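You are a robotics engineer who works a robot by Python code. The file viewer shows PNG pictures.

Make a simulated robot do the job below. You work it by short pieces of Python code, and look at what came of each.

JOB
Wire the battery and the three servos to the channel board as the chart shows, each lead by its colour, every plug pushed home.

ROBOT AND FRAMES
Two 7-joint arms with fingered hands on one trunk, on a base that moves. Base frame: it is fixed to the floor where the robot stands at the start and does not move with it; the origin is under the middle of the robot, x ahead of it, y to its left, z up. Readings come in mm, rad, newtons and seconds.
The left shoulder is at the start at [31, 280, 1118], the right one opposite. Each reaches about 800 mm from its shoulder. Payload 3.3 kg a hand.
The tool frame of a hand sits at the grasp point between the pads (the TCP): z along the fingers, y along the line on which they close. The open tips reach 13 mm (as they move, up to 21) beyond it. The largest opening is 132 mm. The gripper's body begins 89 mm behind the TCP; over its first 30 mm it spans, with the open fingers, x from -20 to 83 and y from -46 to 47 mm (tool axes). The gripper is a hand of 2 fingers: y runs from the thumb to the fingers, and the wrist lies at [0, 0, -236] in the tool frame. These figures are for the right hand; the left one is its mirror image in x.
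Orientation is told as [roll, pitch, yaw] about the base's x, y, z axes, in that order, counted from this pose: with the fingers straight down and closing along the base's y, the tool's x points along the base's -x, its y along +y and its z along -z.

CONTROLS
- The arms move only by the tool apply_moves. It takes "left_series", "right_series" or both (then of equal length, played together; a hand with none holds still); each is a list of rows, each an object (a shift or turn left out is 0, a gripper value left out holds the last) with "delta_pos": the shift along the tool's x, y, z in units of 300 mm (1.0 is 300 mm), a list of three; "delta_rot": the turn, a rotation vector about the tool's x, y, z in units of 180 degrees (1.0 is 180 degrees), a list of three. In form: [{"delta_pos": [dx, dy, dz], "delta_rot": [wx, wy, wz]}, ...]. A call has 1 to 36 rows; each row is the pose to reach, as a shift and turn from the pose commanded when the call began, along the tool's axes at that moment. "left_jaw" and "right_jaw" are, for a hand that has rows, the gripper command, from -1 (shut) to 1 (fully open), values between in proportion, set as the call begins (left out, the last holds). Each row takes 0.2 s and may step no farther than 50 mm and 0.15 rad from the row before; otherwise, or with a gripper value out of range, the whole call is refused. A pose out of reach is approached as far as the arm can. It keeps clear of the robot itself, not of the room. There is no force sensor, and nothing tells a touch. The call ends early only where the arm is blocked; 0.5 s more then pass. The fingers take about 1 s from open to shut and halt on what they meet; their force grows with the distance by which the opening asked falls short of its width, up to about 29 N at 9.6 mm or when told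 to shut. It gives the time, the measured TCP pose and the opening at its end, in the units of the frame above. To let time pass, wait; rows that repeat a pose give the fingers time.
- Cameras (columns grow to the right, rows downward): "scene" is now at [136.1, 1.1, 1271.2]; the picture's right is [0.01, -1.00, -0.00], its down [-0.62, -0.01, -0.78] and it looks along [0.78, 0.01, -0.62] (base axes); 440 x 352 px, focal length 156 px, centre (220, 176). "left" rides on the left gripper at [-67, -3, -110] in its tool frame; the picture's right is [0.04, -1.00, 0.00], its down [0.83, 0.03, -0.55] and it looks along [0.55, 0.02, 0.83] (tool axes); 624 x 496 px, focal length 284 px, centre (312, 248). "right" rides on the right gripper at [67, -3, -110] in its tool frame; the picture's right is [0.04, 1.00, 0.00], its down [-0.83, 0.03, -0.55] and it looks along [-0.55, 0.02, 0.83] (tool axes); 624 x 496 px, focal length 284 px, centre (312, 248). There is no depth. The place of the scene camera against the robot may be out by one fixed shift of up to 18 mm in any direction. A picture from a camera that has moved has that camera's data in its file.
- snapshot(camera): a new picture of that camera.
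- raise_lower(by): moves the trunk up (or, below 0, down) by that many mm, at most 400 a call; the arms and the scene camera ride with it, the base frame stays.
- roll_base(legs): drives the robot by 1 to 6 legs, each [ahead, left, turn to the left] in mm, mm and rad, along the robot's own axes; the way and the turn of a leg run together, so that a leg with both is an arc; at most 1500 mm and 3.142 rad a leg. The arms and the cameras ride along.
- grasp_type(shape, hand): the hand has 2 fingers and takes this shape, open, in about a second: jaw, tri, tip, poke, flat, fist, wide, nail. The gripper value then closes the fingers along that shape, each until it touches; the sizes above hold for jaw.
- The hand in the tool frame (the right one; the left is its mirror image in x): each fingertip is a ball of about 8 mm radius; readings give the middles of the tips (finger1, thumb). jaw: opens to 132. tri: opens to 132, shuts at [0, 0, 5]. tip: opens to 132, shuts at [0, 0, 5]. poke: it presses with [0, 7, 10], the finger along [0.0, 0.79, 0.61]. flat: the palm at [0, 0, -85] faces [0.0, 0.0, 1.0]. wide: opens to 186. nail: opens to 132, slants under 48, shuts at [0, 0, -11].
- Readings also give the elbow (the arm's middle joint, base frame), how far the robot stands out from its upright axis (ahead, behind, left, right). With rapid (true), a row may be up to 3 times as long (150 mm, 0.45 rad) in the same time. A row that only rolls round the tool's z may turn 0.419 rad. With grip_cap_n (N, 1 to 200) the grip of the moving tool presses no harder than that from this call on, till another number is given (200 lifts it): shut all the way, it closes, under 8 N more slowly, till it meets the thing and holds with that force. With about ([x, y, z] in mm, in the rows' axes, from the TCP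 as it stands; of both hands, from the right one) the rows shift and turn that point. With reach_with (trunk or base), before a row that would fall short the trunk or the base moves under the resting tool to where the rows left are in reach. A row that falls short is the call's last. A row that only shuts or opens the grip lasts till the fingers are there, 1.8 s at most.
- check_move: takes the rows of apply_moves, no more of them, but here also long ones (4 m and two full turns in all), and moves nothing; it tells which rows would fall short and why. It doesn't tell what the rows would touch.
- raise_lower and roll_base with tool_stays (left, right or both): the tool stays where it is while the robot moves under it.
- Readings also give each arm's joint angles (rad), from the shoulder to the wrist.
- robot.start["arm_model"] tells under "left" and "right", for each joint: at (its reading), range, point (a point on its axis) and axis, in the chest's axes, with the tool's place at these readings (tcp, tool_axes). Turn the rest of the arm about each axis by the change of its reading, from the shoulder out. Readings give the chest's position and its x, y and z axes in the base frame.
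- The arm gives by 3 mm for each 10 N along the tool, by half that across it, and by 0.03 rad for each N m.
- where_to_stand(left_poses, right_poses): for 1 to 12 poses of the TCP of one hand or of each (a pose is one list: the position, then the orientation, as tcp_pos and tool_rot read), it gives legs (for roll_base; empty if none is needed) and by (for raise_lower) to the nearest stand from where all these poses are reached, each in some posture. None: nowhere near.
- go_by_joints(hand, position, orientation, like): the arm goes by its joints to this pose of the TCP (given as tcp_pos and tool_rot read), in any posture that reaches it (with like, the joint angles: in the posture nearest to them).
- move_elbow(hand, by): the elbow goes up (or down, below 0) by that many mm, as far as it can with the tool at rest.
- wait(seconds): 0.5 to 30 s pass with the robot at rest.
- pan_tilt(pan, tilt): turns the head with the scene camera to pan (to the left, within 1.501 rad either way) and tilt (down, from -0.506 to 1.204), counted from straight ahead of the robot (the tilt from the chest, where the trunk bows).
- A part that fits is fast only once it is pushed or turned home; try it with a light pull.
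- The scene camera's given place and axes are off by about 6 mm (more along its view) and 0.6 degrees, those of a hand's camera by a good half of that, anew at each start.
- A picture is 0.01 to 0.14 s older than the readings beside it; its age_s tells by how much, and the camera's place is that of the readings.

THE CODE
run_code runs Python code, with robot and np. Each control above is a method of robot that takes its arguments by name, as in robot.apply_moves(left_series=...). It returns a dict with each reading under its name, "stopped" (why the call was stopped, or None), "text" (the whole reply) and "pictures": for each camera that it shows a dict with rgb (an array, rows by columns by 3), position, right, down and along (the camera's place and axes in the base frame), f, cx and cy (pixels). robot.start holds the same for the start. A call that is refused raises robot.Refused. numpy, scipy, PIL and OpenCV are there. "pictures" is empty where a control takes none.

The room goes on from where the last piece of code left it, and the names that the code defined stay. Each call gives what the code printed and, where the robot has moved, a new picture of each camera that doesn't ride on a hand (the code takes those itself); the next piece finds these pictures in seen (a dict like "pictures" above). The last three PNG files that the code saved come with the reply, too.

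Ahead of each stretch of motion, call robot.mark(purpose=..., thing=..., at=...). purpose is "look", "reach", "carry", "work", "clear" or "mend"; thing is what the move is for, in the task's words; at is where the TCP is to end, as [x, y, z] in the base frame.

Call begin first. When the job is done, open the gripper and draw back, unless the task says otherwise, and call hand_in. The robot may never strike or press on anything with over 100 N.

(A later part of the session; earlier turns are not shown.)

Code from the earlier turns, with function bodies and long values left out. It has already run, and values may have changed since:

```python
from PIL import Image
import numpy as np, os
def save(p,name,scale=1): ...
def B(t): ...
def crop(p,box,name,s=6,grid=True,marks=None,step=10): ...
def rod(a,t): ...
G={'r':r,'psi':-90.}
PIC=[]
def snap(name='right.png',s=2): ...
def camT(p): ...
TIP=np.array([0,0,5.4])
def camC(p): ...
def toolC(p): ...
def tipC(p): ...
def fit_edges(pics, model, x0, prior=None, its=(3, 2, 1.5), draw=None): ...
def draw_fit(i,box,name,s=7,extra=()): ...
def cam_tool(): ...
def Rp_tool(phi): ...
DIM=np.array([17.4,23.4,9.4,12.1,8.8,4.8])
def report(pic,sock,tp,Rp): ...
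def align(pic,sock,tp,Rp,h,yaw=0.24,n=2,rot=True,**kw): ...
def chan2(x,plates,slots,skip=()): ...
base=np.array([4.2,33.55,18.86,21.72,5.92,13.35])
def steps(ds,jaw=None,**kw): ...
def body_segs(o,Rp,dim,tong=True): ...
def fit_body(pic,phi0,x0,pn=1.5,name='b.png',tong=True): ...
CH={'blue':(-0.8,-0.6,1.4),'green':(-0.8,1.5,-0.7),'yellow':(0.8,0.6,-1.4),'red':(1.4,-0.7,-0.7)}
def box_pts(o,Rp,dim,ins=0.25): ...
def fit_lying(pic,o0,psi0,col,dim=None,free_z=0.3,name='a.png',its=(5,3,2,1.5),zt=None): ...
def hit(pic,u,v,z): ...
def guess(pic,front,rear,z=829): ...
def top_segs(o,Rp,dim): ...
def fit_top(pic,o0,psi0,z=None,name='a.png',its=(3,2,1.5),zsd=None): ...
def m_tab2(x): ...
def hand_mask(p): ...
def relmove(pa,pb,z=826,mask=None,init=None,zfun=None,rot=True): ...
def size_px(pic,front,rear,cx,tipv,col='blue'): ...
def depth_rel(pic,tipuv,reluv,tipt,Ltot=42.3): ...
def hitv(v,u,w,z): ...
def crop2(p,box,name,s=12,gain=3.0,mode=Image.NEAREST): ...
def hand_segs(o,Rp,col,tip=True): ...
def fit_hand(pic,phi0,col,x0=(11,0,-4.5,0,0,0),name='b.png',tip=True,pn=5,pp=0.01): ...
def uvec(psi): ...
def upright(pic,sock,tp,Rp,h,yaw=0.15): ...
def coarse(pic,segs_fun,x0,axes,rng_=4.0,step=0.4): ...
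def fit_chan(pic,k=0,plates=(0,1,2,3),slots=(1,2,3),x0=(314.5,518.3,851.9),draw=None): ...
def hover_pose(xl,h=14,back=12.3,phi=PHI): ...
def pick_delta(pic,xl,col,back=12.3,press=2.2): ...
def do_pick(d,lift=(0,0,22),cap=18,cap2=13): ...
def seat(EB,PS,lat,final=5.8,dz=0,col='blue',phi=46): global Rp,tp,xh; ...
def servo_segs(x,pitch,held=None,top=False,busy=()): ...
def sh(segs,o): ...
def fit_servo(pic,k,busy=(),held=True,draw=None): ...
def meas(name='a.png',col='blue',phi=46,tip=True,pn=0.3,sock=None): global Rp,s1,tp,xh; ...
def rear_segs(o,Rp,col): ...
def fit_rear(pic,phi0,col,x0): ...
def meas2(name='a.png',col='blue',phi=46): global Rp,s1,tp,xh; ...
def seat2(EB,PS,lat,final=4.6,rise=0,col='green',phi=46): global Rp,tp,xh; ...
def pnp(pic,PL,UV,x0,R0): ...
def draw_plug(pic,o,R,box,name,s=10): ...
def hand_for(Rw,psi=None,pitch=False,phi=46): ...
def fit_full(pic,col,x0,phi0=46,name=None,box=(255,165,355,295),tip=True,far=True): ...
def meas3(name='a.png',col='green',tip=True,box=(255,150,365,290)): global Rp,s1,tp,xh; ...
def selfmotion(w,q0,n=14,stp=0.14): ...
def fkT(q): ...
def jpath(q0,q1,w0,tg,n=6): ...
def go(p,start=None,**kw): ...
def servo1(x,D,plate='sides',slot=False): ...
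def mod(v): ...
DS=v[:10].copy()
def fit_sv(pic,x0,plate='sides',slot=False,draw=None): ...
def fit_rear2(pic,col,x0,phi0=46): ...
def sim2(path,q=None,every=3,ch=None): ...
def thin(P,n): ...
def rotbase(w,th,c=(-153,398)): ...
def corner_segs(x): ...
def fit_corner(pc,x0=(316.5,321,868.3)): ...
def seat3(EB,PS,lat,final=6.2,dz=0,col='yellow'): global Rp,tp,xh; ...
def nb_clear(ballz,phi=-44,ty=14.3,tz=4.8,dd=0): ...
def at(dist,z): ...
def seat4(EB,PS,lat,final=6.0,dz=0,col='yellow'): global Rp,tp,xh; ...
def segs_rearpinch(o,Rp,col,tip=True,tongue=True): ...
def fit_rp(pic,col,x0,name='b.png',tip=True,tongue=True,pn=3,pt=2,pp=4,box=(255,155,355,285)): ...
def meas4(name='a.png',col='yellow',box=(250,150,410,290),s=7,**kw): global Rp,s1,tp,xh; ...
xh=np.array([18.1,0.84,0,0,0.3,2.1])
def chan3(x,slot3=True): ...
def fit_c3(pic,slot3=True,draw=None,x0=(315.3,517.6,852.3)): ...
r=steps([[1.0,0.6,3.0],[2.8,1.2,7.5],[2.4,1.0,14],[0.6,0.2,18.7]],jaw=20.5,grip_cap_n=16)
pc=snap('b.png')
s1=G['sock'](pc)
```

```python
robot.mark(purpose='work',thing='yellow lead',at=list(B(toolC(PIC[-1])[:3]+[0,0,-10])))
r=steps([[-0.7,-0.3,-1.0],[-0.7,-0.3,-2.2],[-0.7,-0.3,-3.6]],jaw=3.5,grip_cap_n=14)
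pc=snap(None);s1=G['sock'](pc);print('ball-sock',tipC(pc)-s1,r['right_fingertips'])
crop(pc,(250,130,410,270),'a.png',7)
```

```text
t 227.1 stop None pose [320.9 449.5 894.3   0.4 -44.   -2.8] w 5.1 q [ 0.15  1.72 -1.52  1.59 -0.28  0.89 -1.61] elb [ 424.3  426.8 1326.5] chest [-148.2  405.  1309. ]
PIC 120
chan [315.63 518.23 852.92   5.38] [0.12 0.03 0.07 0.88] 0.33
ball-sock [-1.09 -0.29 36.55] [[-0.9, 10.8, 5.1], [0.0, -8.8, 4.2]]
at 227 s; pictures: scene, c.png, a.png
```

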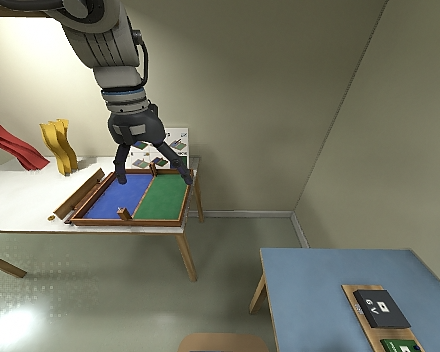

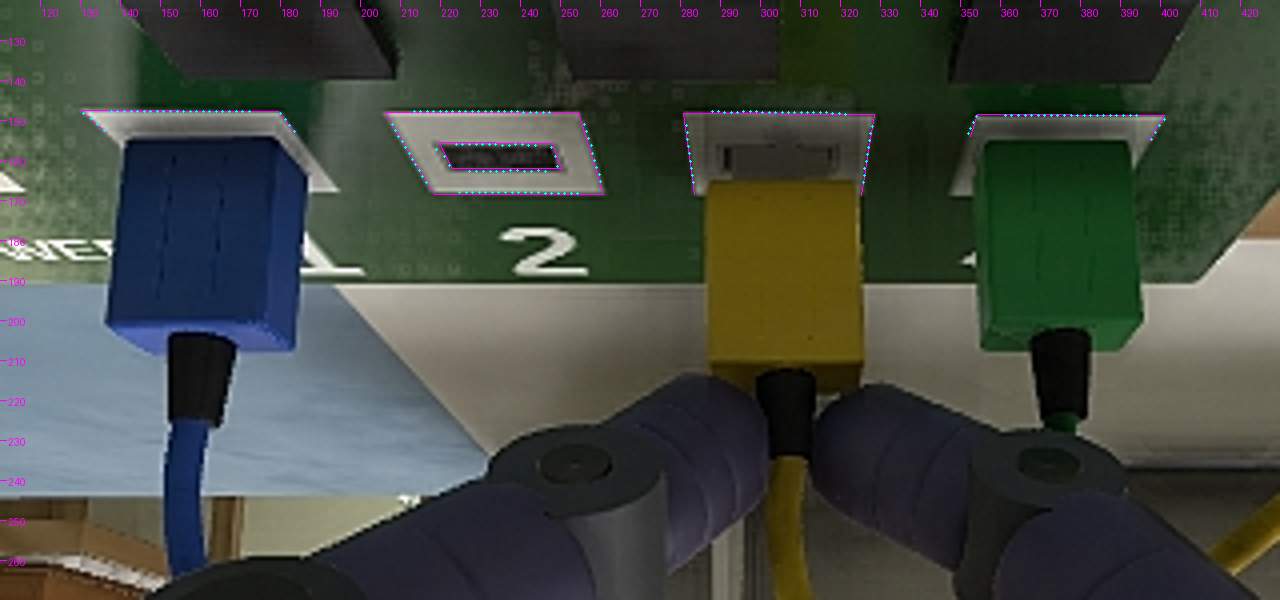

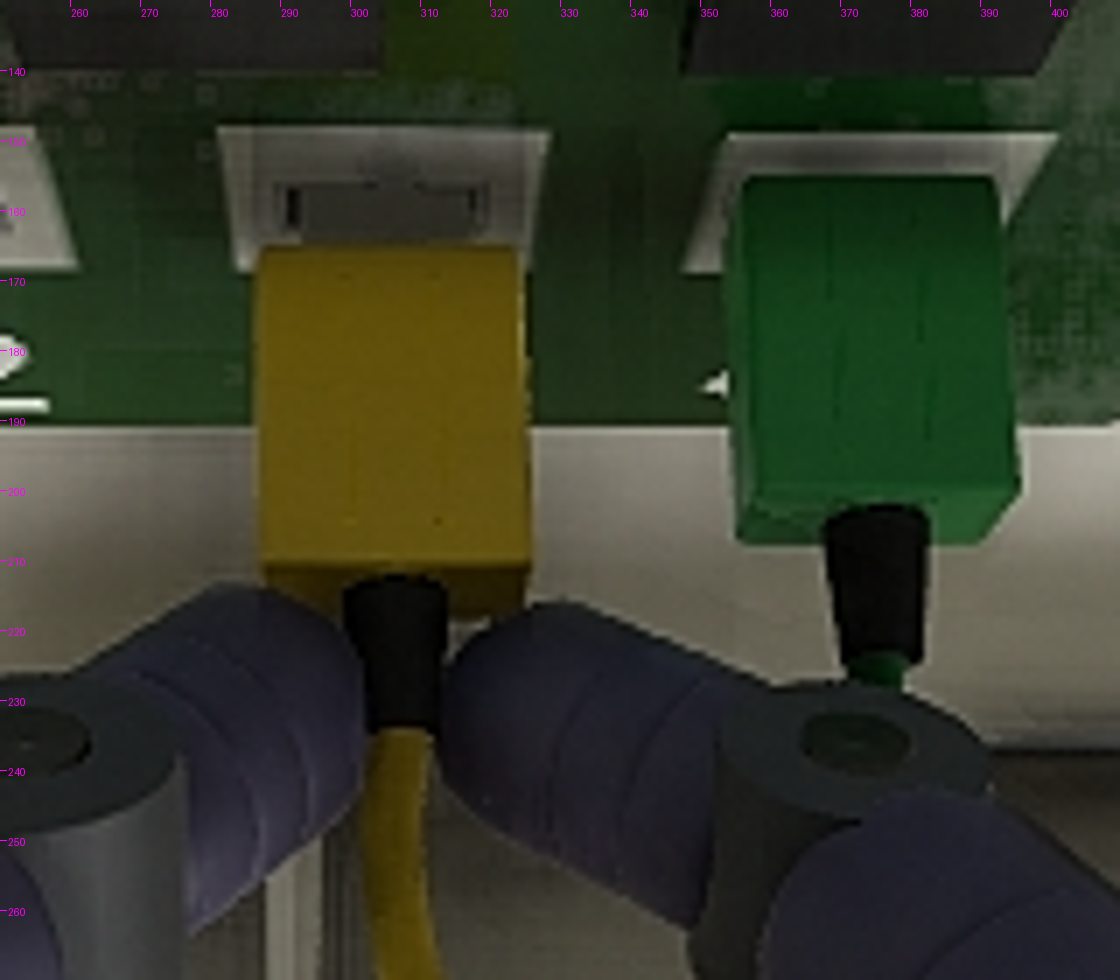

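```python
w0=toolC(PIC[-1])
P=np.array([w0+[0.5,0.15,-2,0,0,1.4],w0+[0.6,0.25,-4.8,0,0,2.4],w0+[0.5,0.3,-7.7,0,0,2.4],w0+[0.3,0.3,-10.4,0,0,2.4]])
r=go(P)
pc=snap(None);s1=G['sock'](pc);print('ball-sock',tipC(pc)-s1,r['right_fingertips'])
crop(pc,(250,130,410,270),'a.png',7)
```

```text
t 228.4 stop None pose [320.1 449.6 887.7   0.5 -44.6  -0.5] w 4.5 q [ 0.15  1.69 -1.57  1.55 -0.19  0.92 -1.61] elb [ 419.5  426.8 1317.4] chest [-150.5  404.2 1308.6]
PIC 121
chan [315.14 518.24 851.56   8.54] [0.13 0.04 0.06 1.01] 0.36
ball-sock [-1.01 -0.46 30.64] [[-0.9, 10.8, 5.1], [-0.8, -7.2, 3.1]]
at 228 s; pictures: scene, c.png, a.png
```

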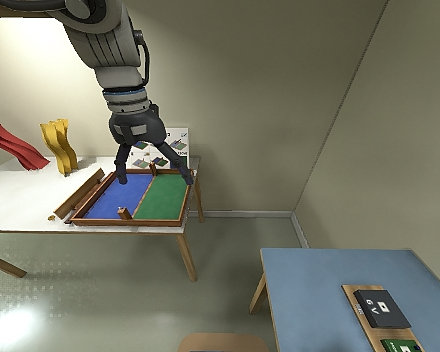

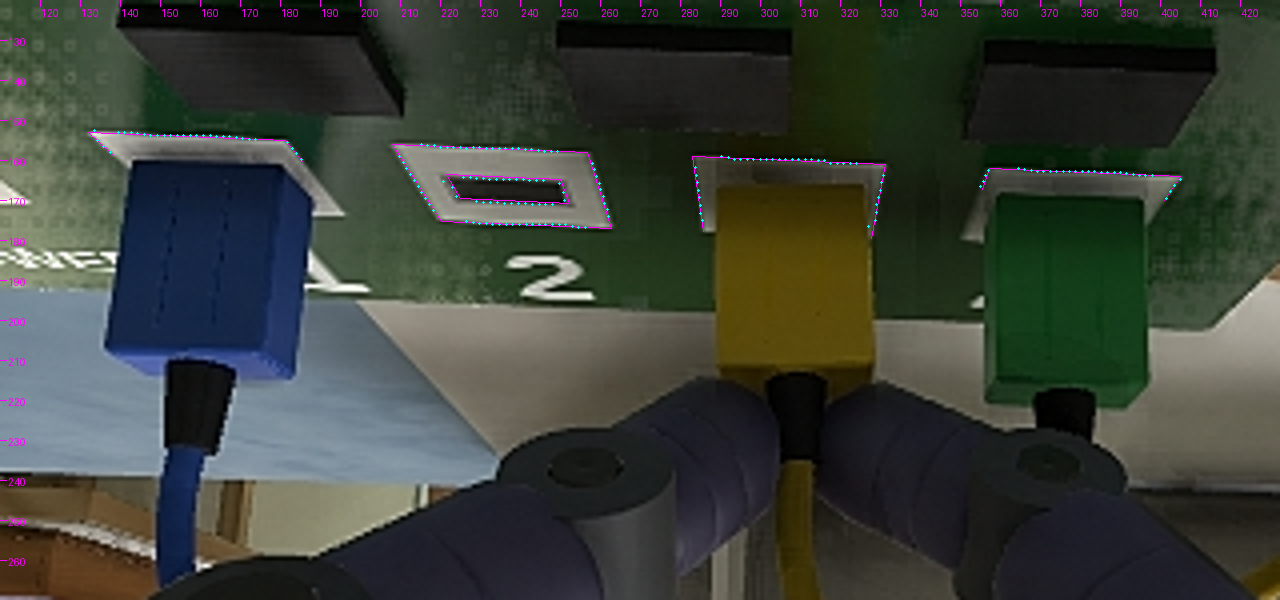

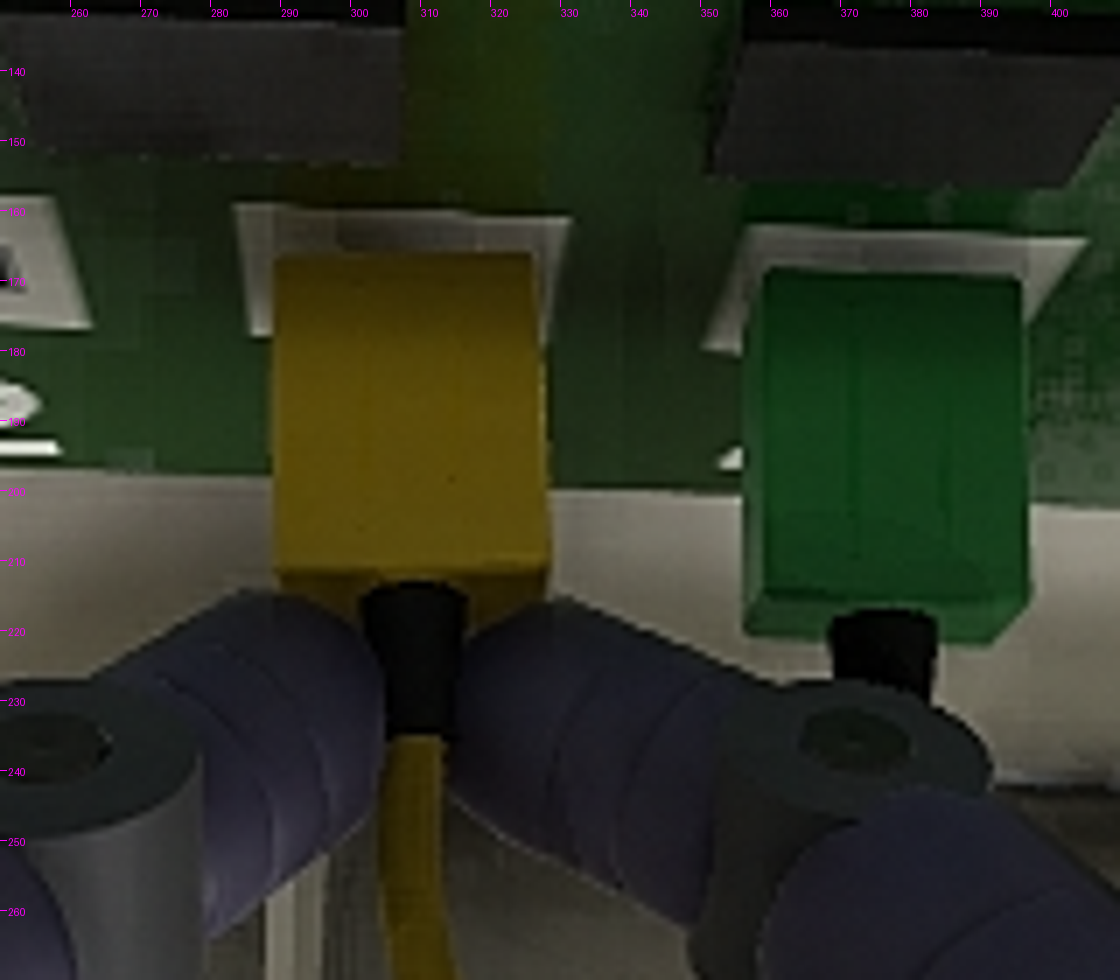

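```python
import inspect
print(TIP,DIM,CH,base,DS)
save(PIC[121],'right.png',2)
crop(PIC[121],(230,170,420,330),'c.png',6)
```

```text
[0.  0.  5.4] [17.4 23.4 10.  12.1  8.8  4.8] {'blue': (-0.8, -0.6, 1.4), 'green': (-0.8, 1.5, -0.7), 'yellow': (0.8, 0.6, -1.4), 'red': (1.4, -0.7, -0.7)} [ 4.2  33.55 18.86 21.72  5.92 13.35] [ 20.45  41.21 -40.    -1.1   28.    11.67   5.68 -35.69  20.47  -0.11]
at 228 s; pictures: right.png, c.png
```

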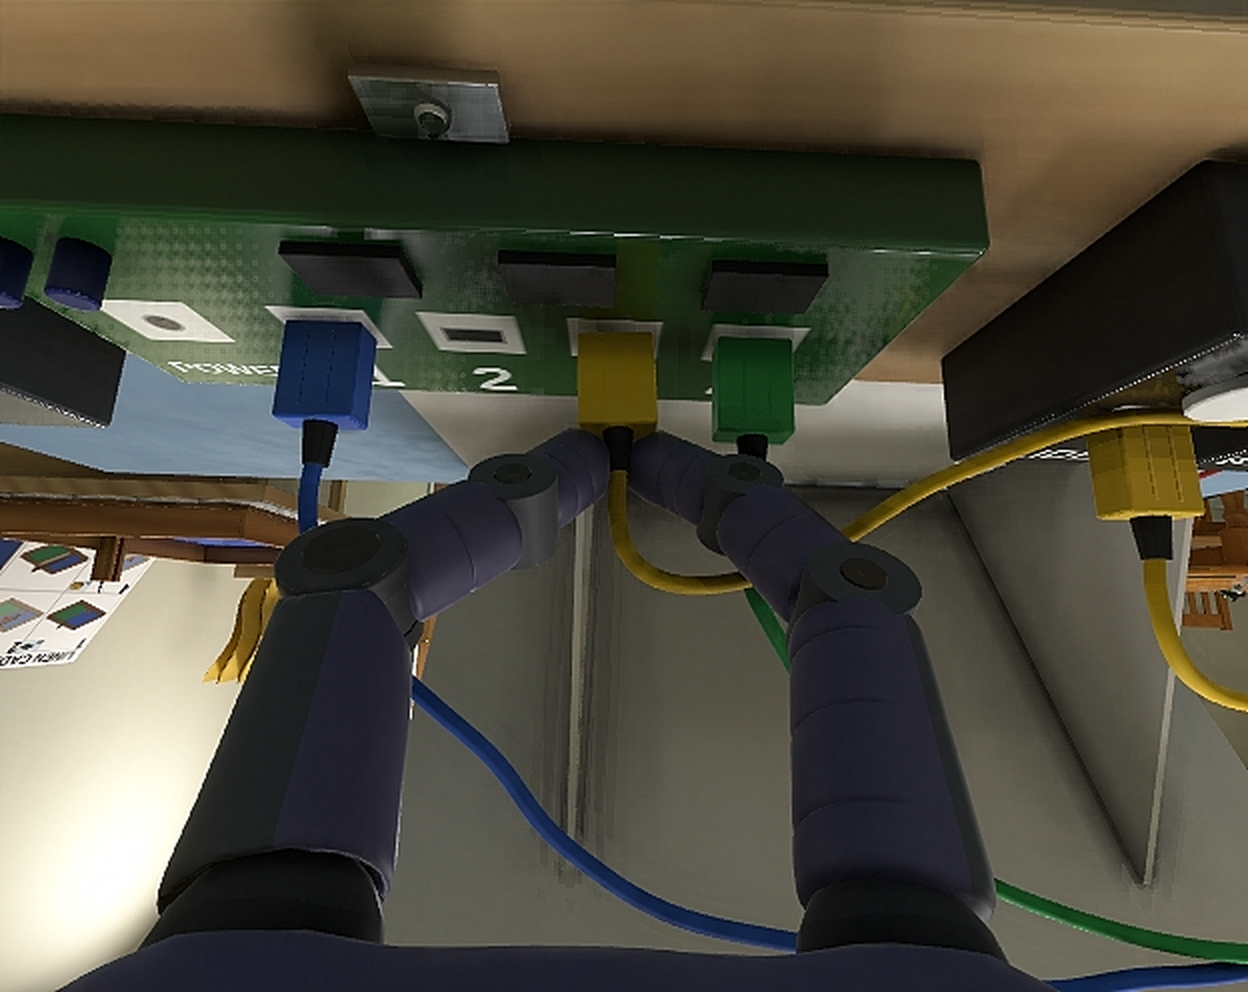

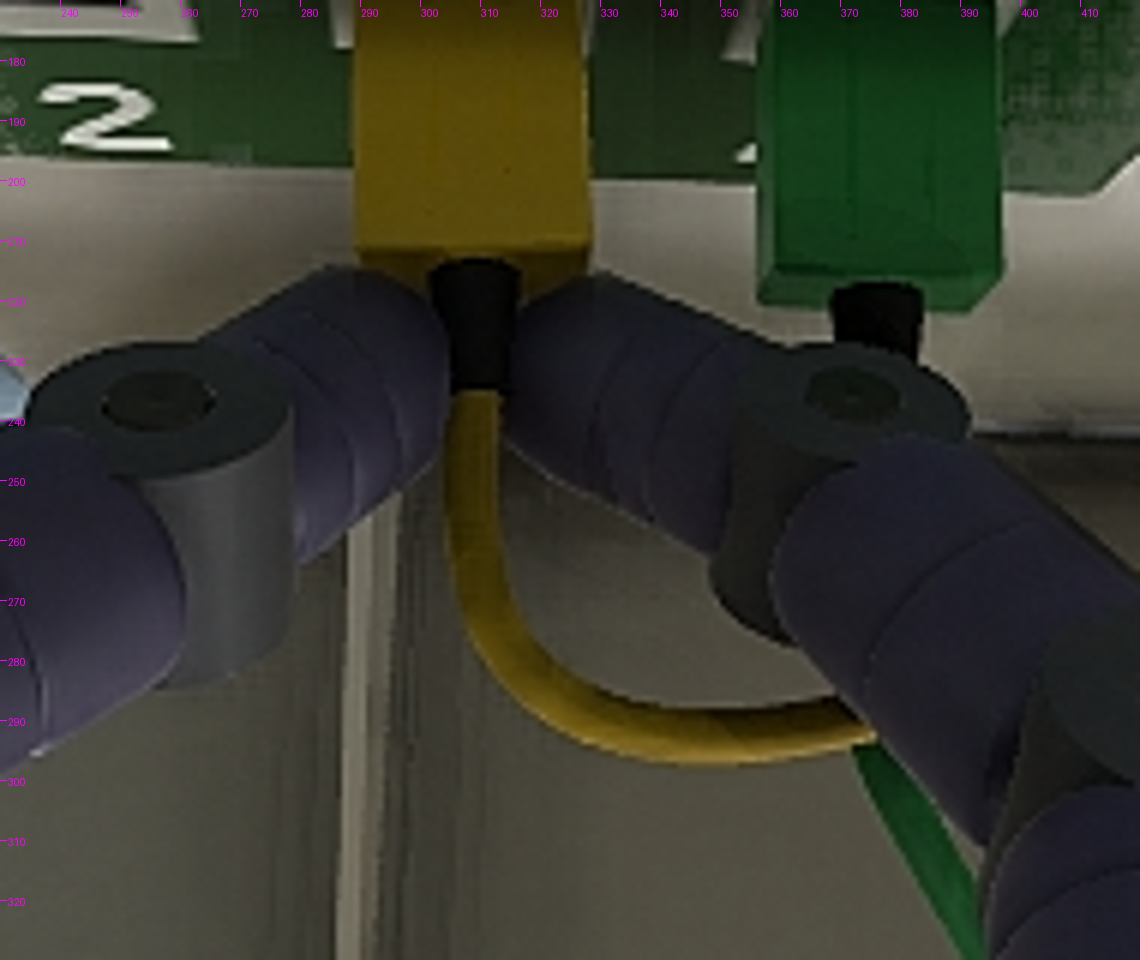

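```python
robot.mark(purpose='work',thing='yellow plug in socket 3',at=list(B(toolC(PIC[-1])[:3]+[0,1.2,-0.5])))
r=steps([[0,0.6,-0.3],[0,1.2,-0.6]])
pc=snap(None);s1=G['sock'](pc);print('ball-sock',(tipC(pc)-s1).round(2))
crop(pc,(240,140,420,250),'a.png',7)
crop(PIC[121],(240,140,420,250),'b.png',7)
```

```text
t 229.2 stop None pose [318.8 449.  886.9   0.6 -44.8  -0.7] w 5.6 q [ 0.15  1.69 -1.56  1.56 -0.2   0.91 -1.61] elb [ 421.   422.7 1314.9] chest [-150.8  404.  1308.6]
PIC 122
chan [315.15 517.76 852.93   6.5 ] [0.14 0.04 0.07 0.93] 0.35
ball-sock [-2.19 -0.22 30.14]
at 229 s; pictures: scene, c.png, a.png, b.png
```

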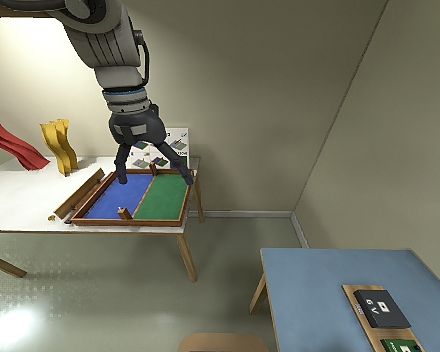

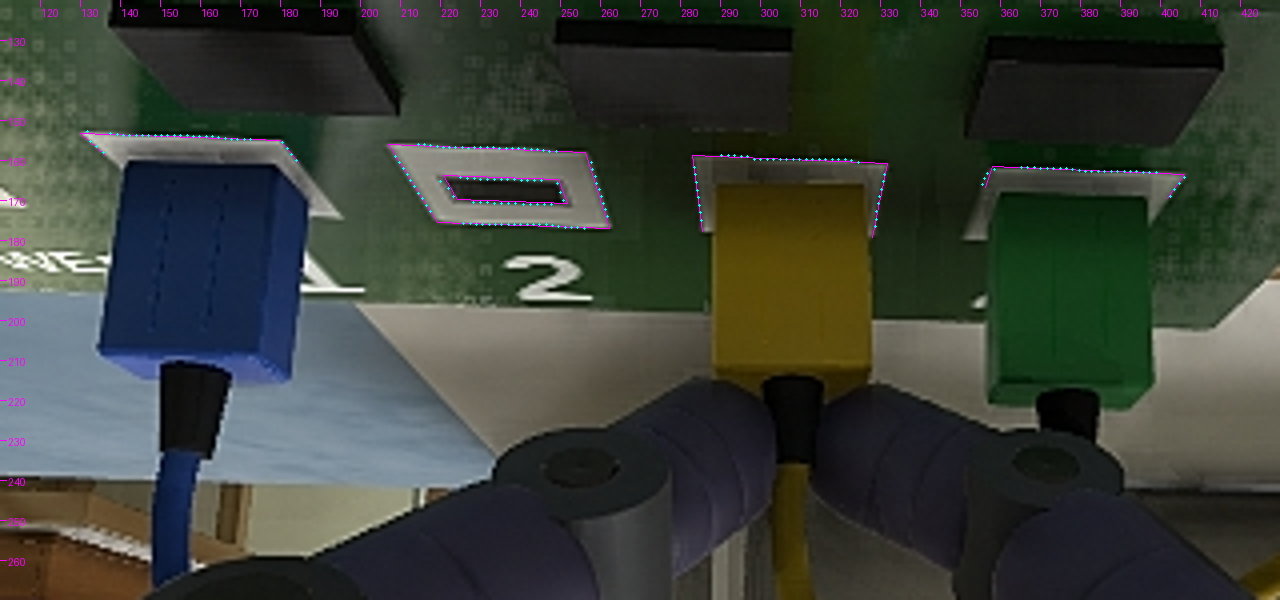

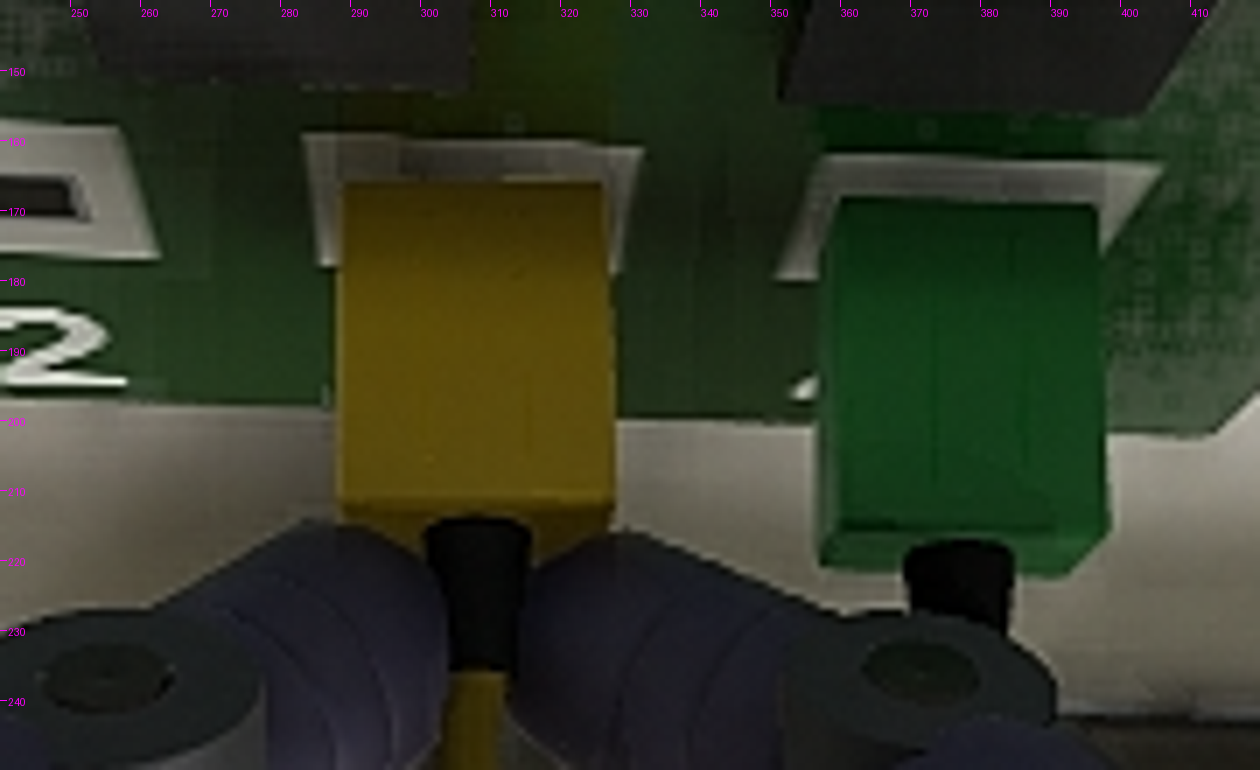

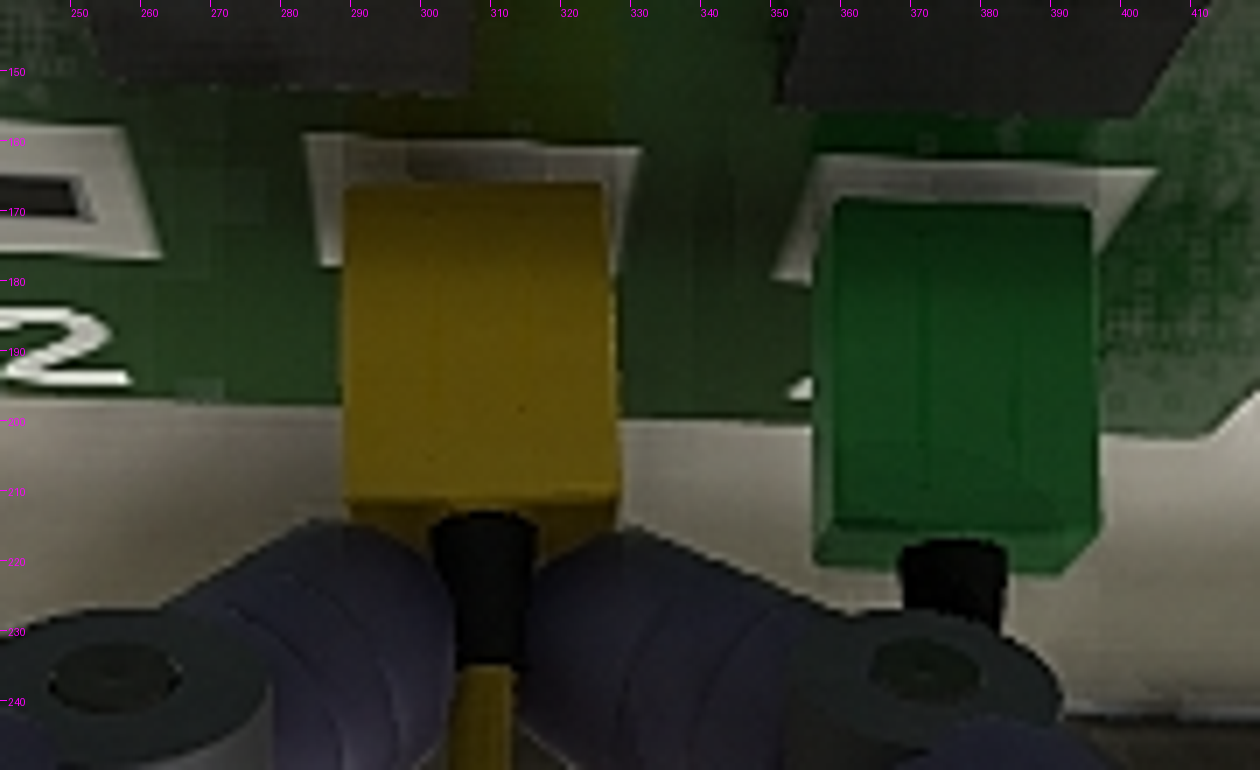

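```python
def face_segs(s,x):
    # plug standing at socket s; x=(dd,dw,dz,lean_w deg)
    Rw=rod([1,0,0],np.radians(-x[3]))@rod([0,0,1],0.0065)
    f=lambda n,w_,h:s+np.array(x[:3])+Rw@np.array([n,w_,h])
    o=dict(trim=0.12,n=12)
    return [(f(5,8.7,0),f(5,-8.7,0),o),(f(5,8.7,23.4),f(5,-8.7,23.4),o),(f(5,8.7,0),f(5,8.7,23.4),o),(f(5,-8.7,0),f(5,-8.7,23.4),o)]
def fit_face(pc,s):
    x,sd,e=fit_edges([(pc,camC(pc))],lambda x:[face_segs(s,x)],np.zeros(4),prior=lambda x:np.r_[x[0]/0.05],its=(2.5,2,1.5));return x,sd,e
for i in (121,122):
    pc=PIC[i];s1=fit_c3(pc,False)
    for nm,k in (('blue',2),('green',-1),('yellow',0)):
        s=s1+rod([0,0,1],0.0065)@np.array([0,33.55*k,0]);x,sd,e=fit_face(pc,s);print(i,nm,x.round(2),sd.round(2),round(e,2))
draw_fit(0,(270,150,350,230),'a.png',10)
```

```text
chan [315.14 518.24 851.56   8.54] [0.13 0.04 0.06 1.01] 0.36
121 blue [ 0.01 -0.37  0.77 -1.08] [0.05 0.08 0.06 0.31] 0.51
121 green [ 0.    0.82  0.51 -0.39] [0.05 0.09 0.06 0.37] 0.51
121 yellow [ 0.   -0.45  0.33 -2.77] [0.05 0.18 0.08 0.71] 0.86
chan [315.15 517.76 852.93   6.5 ] [0.14 0.04 0.07 0.93] 0.35
122 blue [ 0.01 -0.35  0.64 -0.78] [0.05 0.08 0.06 0.33] 0.5
122 green [ 0.01  0.94  0.6  -0.22] [0.05 0.11 0.05 0.39] 0.59
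122 yellow [ 0.   -0.17  0.5  -2.4 ] [0.05 0.09 0.06 0.37] 0.71
at 229 s; pictures: a.png
```

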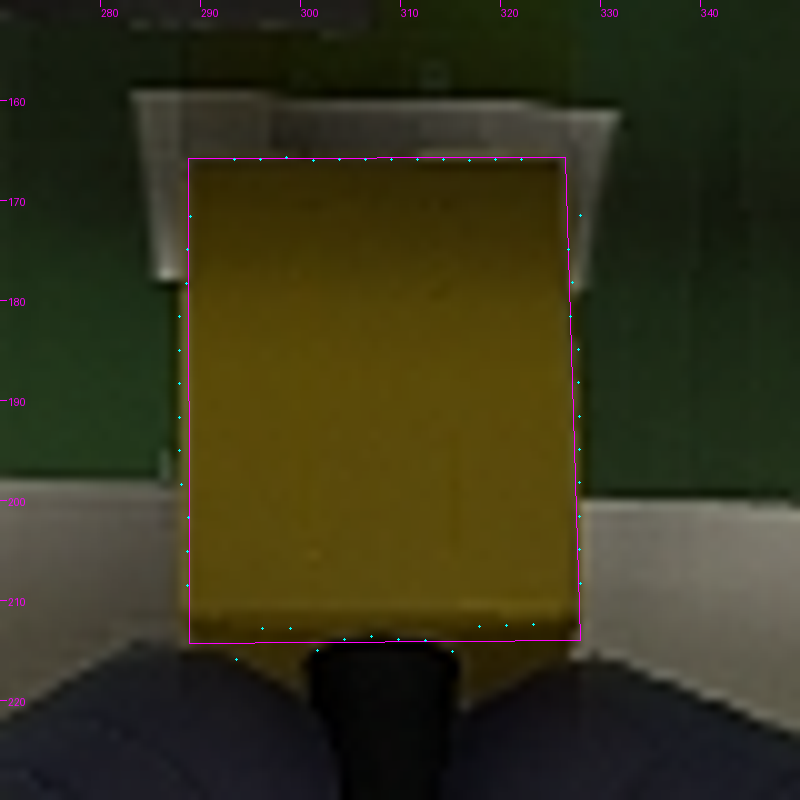

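```python
robot.mark(purpose='work',thing='yellow plug in socket 3',at=list(B(toolC(PIC[-1])[:3]+[0.5,0.8,1.5])))
r=steps([[0.2,0.7,2.5],[0.4,0.9,5],[0.5,0.9,6.8]])
pc=snap(None);s1=fit_c3(pc,False);print('ball-sock',(tipC(pc)-s1).round(2))
for nm,k in (('blue',2),('green',-1),('yellow',0)):
    s=s1+rod([0,0,1],0.0065)@np.array([0,33.55*k,0]);x,sd,e=fit_face(pc,s);print(nm,x.round(2),sd.round(2),round(e,2))
crop(pc,(240,140,420,250),'a.png',7)
```

```text
t 230.3 stop None pose [319.6 452.3 888.6   0.6 -44.3  -0.7] w 3.6 q [ 0.15  1.7  -1.55  1.58 -0.21  0.9  -1.61] elb [ 422.8  426.3 1318.2] chest [-148.6  404.3 1309.1]
PIC 123
chan [315.59 517.33 852.95   6.19] [0.13 0.03 0.07 0.93] 0.34
ball-sock [-1.26  1.8  31.28]
blue [ 0.01 -0.29  0.69 -0.85] [0.05 0.09 0.06 0.33] 0.53
green [ 0.02  0.91  0.68 -0.37] [0.06 0.09 0.06 0.35] 0.5
yellow [-0.    0.26  0.1  -1.21] [0.05 0.12 0.08 0.58] 0.87
at 230 s; pictures: scene, a.png
```

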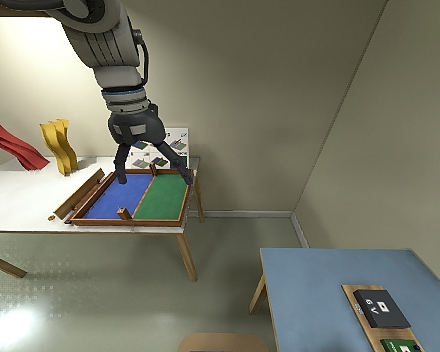

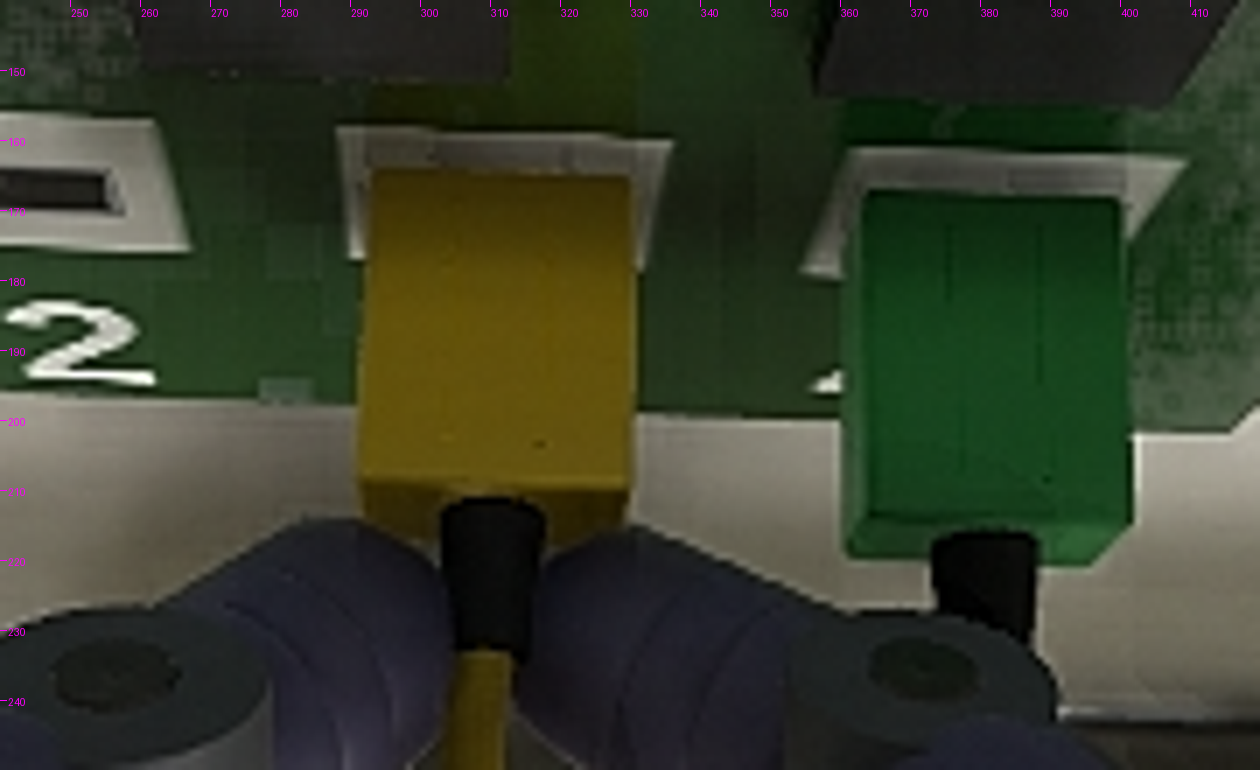

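```python
for i,p in enumerate(PIC):
    try:
        g=G['psi'];G['psi']=0;print(i,p['r']['clock'],toolC(p).round().astype(int),p['r']['right_width'],end=' | ' if i%2==0 else '\n');G['psi']=g
    except Exception as e: print(i,'?',end=' ')
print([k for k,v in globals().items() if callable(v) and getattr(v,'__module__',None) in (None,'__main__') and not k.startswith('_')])
im=Image.new('RGB',(1248,992))
for j,i in enumerate((77,97,98,95)): im.paste(Image.fromarray(np.asarray(PIC[i]['rgb']).astype(np.uint8)),(624*(j%2),496*(j//2)))
im.save('a.png')
```

```text
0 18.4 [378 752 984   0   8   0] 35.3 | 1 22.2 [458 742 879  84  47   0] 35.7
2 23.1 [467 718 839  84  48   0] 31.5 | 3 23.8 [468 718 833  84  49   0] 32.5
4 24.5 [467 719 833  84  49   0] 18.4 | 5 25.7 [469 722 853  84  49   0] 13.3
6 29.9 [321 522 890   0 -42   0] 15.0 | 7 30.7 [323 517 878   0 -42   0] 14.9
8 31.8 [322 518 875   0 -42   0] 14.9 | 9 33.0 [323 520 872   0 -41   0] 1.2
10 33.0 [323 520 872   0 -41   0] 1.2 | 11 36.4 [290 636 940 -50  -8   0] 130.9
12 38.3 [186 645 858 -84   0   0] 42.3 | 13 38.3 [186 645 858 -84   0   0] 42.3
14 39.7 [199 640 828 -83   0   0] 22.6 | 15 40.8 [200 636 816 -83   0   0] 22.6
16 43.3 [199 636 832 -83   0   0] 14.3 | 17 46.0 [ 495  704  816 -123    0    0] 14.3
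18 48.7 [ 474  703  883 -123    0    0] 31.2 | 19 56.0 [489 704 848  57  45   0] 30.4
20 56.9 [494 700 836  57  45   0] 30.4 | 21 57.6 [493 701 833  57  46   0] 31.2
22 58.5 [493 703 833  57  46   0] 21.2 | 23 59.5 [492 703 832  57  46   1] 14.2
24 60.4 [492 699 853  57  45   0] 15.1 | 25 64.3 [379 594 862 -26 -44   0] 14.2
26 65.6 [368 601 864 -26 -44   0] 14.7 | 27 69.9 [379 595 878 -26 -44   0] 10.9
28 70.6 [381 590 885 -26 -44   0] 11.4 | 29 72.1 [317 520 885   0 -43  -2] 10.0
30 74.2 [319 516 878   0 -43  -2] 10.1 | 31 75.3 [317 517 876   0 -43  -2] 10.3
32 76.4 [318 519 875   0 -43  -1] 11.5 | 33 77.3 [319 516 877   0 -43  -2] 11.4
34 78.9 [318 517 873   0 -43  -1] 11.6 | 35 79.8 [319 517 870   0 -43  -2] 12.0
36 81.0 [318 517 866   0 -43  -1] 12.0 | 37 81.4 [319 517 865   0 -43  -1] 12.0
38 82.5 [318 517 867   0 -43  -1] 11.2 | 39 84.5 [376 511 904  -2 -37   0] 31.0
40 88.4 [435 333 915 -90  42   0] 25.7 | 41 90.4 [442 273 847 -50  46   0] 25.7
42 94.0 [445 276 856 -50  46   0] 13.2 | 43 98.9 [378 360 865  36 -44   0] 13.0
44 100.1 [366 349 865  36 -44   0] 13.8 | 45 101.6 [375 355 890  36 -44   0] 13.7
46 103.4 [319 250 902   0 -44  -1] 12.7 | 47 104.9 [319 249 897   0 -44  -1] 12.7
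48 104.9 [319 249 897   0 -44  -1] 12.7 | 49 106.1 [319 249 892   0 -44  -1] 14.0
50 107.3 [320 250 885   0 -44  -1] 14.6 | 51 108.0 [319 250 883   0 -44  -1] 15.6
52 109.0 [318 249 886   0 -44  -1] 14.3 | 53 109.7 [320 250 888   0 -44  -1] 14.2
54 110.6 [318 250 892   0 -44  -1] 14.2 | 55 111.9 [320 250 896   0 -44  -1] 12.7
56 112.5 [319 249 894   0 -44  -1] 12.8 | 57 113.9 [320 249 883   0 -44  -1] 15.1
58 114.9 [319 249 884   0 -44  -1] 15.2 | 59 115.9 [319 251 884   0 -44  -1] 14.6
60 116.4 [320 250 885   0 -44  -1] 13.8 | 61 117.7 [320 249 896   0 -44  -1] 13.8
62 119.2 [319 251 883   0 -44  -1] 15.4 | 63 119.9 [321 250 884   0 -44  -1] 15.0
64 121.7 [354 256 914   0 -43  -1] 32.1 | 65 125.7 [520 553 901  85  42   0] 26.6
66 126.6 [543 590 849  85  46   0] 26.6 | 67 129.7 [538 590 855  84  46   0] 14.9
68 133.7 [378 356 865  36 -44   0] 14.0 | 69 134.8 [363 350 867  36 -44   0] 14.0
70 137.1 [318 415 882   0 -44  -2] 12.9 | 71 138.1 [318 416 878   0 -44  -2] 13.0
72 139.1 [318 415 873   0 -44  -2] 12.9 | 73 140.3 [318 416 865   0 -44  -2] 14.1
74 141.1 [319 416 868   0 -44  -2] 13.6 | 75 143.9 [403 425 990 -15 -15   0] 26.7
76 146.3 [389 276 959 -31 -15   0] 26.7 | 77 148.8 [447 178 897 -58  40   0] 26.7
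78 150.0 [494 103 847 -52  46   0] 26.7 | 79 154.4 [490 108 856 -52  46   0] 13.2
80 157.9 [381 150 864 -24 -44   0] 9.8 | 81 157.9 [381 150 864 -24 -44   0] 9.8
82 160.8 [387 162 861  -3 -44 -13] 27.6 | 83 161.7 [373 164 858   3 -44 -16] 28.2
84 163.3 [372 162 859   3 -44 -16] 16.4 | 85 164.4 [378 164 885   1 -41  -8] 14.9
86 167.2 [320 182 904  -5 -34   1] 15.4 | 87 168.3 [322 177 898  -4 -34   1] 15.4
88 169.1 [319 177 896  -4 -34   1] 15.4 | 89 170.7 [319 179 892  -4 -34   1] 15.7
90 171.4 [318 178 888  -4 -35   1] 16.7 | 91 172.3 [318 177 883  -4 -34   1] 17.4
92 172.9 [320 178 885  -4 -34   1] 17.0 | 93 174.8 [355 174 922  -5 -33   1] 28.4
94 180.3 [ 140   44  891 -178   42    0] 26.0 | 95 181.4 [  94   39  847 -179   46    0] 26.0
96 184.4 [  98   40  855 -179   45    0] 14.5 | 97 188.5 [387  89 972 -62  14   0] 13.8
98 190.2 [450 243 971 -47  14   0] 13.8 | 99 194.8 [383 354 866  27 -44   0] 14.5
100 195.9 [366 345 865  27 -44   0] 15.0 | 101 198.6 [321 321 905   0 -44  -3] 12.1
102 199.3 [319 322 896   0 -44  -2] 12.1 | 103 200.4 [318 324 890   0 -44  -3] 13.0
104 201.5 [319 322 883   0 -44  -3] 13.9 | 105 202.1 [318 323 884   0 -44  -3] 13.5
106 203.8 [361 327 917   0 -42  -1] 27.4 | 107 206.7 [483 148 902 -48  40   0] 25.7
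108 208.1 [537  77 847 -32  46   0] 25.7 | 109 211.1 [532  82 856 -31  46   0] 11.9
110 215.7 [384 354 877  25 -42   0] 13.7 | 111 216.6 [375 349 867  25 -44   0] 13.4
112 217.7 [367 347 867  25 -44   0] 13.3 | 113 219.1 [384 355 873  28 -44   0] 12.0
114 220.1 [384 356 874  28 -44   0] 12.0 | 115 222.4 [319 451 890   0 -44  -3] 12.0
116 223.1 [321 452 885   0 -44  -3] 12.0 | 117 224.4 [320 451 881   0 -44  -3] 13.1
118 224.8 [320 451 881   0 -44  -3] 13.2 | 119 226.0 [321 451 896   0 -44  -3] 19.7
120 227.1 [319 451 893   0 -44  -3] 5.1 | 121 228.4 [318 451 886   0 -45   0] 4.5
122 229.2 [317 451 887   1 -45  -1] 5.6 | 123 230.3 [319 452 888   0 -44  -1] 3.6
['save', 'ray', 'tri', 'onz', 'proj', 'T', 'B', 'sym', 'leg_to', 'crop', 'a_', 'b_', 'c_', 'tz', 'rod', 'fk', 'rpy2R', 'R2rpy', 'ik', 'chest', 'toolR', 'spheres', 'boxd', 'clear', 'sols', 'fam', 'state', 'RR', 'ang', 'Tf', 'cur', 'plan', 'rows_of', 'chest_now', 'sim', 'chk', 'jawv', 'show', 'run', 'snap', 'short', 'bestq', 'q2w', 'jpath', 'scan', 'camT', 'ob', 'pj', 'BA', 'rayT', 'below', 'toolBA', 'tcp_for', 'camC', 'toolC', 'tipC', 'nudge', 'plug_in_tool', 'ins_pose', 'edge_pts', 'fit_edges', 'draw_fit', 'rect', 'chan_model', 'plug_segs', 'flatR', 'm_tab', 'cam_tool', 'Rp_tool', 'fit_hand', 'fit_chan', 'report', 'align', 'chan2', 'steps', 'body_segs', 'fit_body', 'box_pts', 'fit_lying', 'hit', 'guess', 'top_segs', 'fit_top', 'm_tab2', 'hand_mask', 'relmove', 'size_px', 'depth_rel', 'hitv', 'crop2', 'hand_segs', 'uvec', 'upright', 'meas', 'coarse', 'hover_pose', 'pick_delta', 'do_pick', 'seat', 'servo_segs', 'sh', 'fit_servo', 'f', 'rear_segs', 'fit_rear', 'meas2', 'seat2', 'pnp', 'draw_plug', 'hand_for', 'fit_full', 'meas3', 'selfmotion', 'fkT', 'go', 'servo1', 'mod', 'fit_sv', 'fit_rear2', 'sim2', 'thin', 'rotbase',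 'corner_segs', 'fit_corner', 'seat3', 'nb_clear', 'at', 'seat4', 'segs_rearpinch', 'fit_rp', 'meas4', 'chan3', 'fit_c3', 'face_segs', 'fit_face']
at 230 s; pictures: a.png
```

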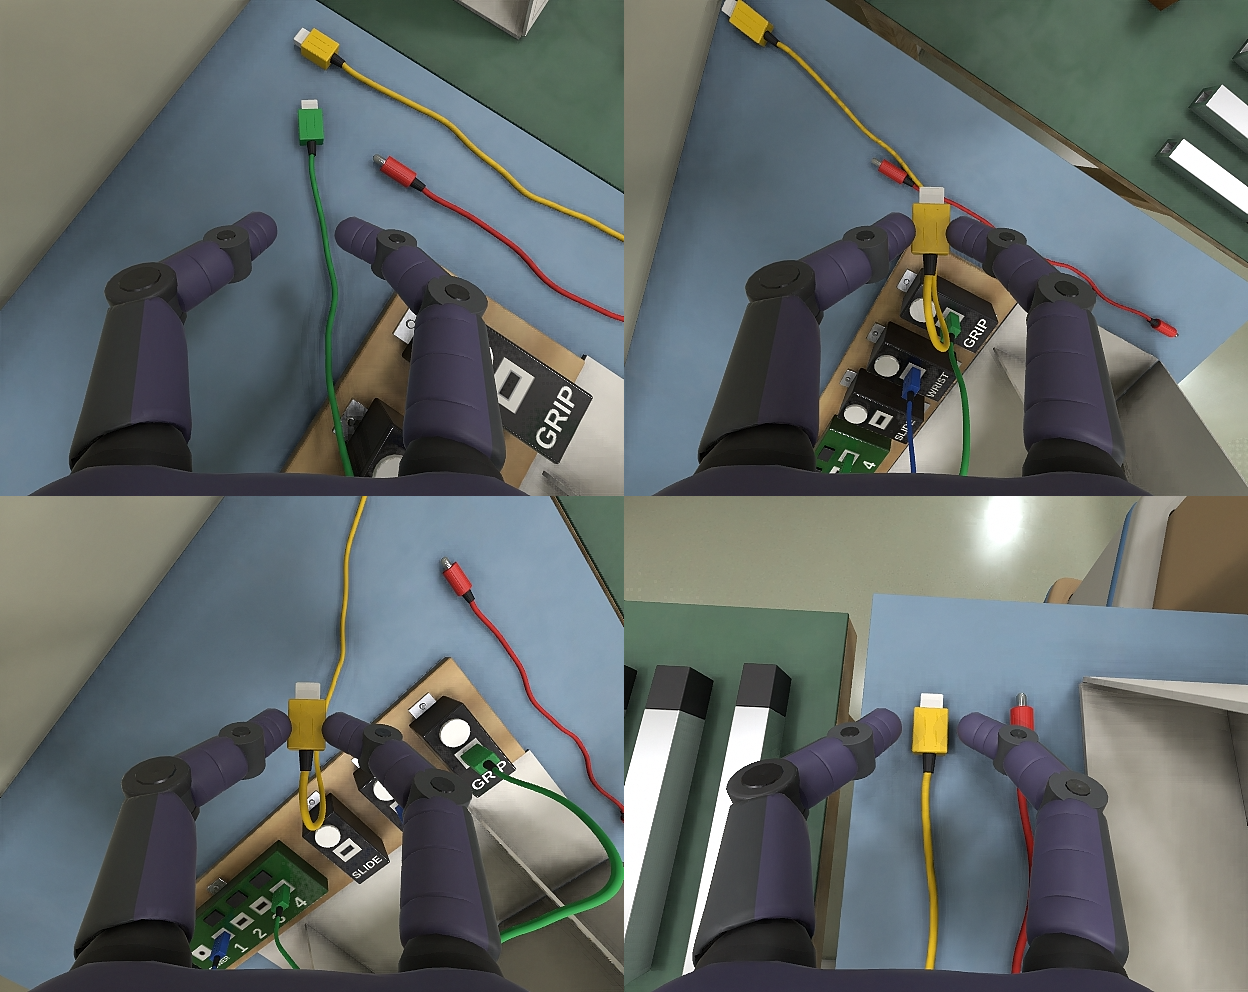

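```python
def mont(items,name):
    ims=[]
    for p,box,s in items:
        crop(p,box,'tmp_.png',s);ims.append(Image.open('tmp_.png').copy())
    W=sum(i.width for i in ims);H=max(i.height for i in ims);im=Image.new('RGB',(W,H));x=0
    for i in ims: im.paste(i,(x,0));x+=i.width
    im.save(name)
mont([(PIC[77],(362,140,442,210),8),(PIC[98],(425,50,495,120),8)],'a.png')
mont([(PIC[94],(350,130,420,230),7),(PIC[95],(365,180,435,280),7),(PIC[96],(365,150,435,250),7)],'b.png')
```

```text
at 230 s; pictures: a.png, tmp_.png, b.png
```

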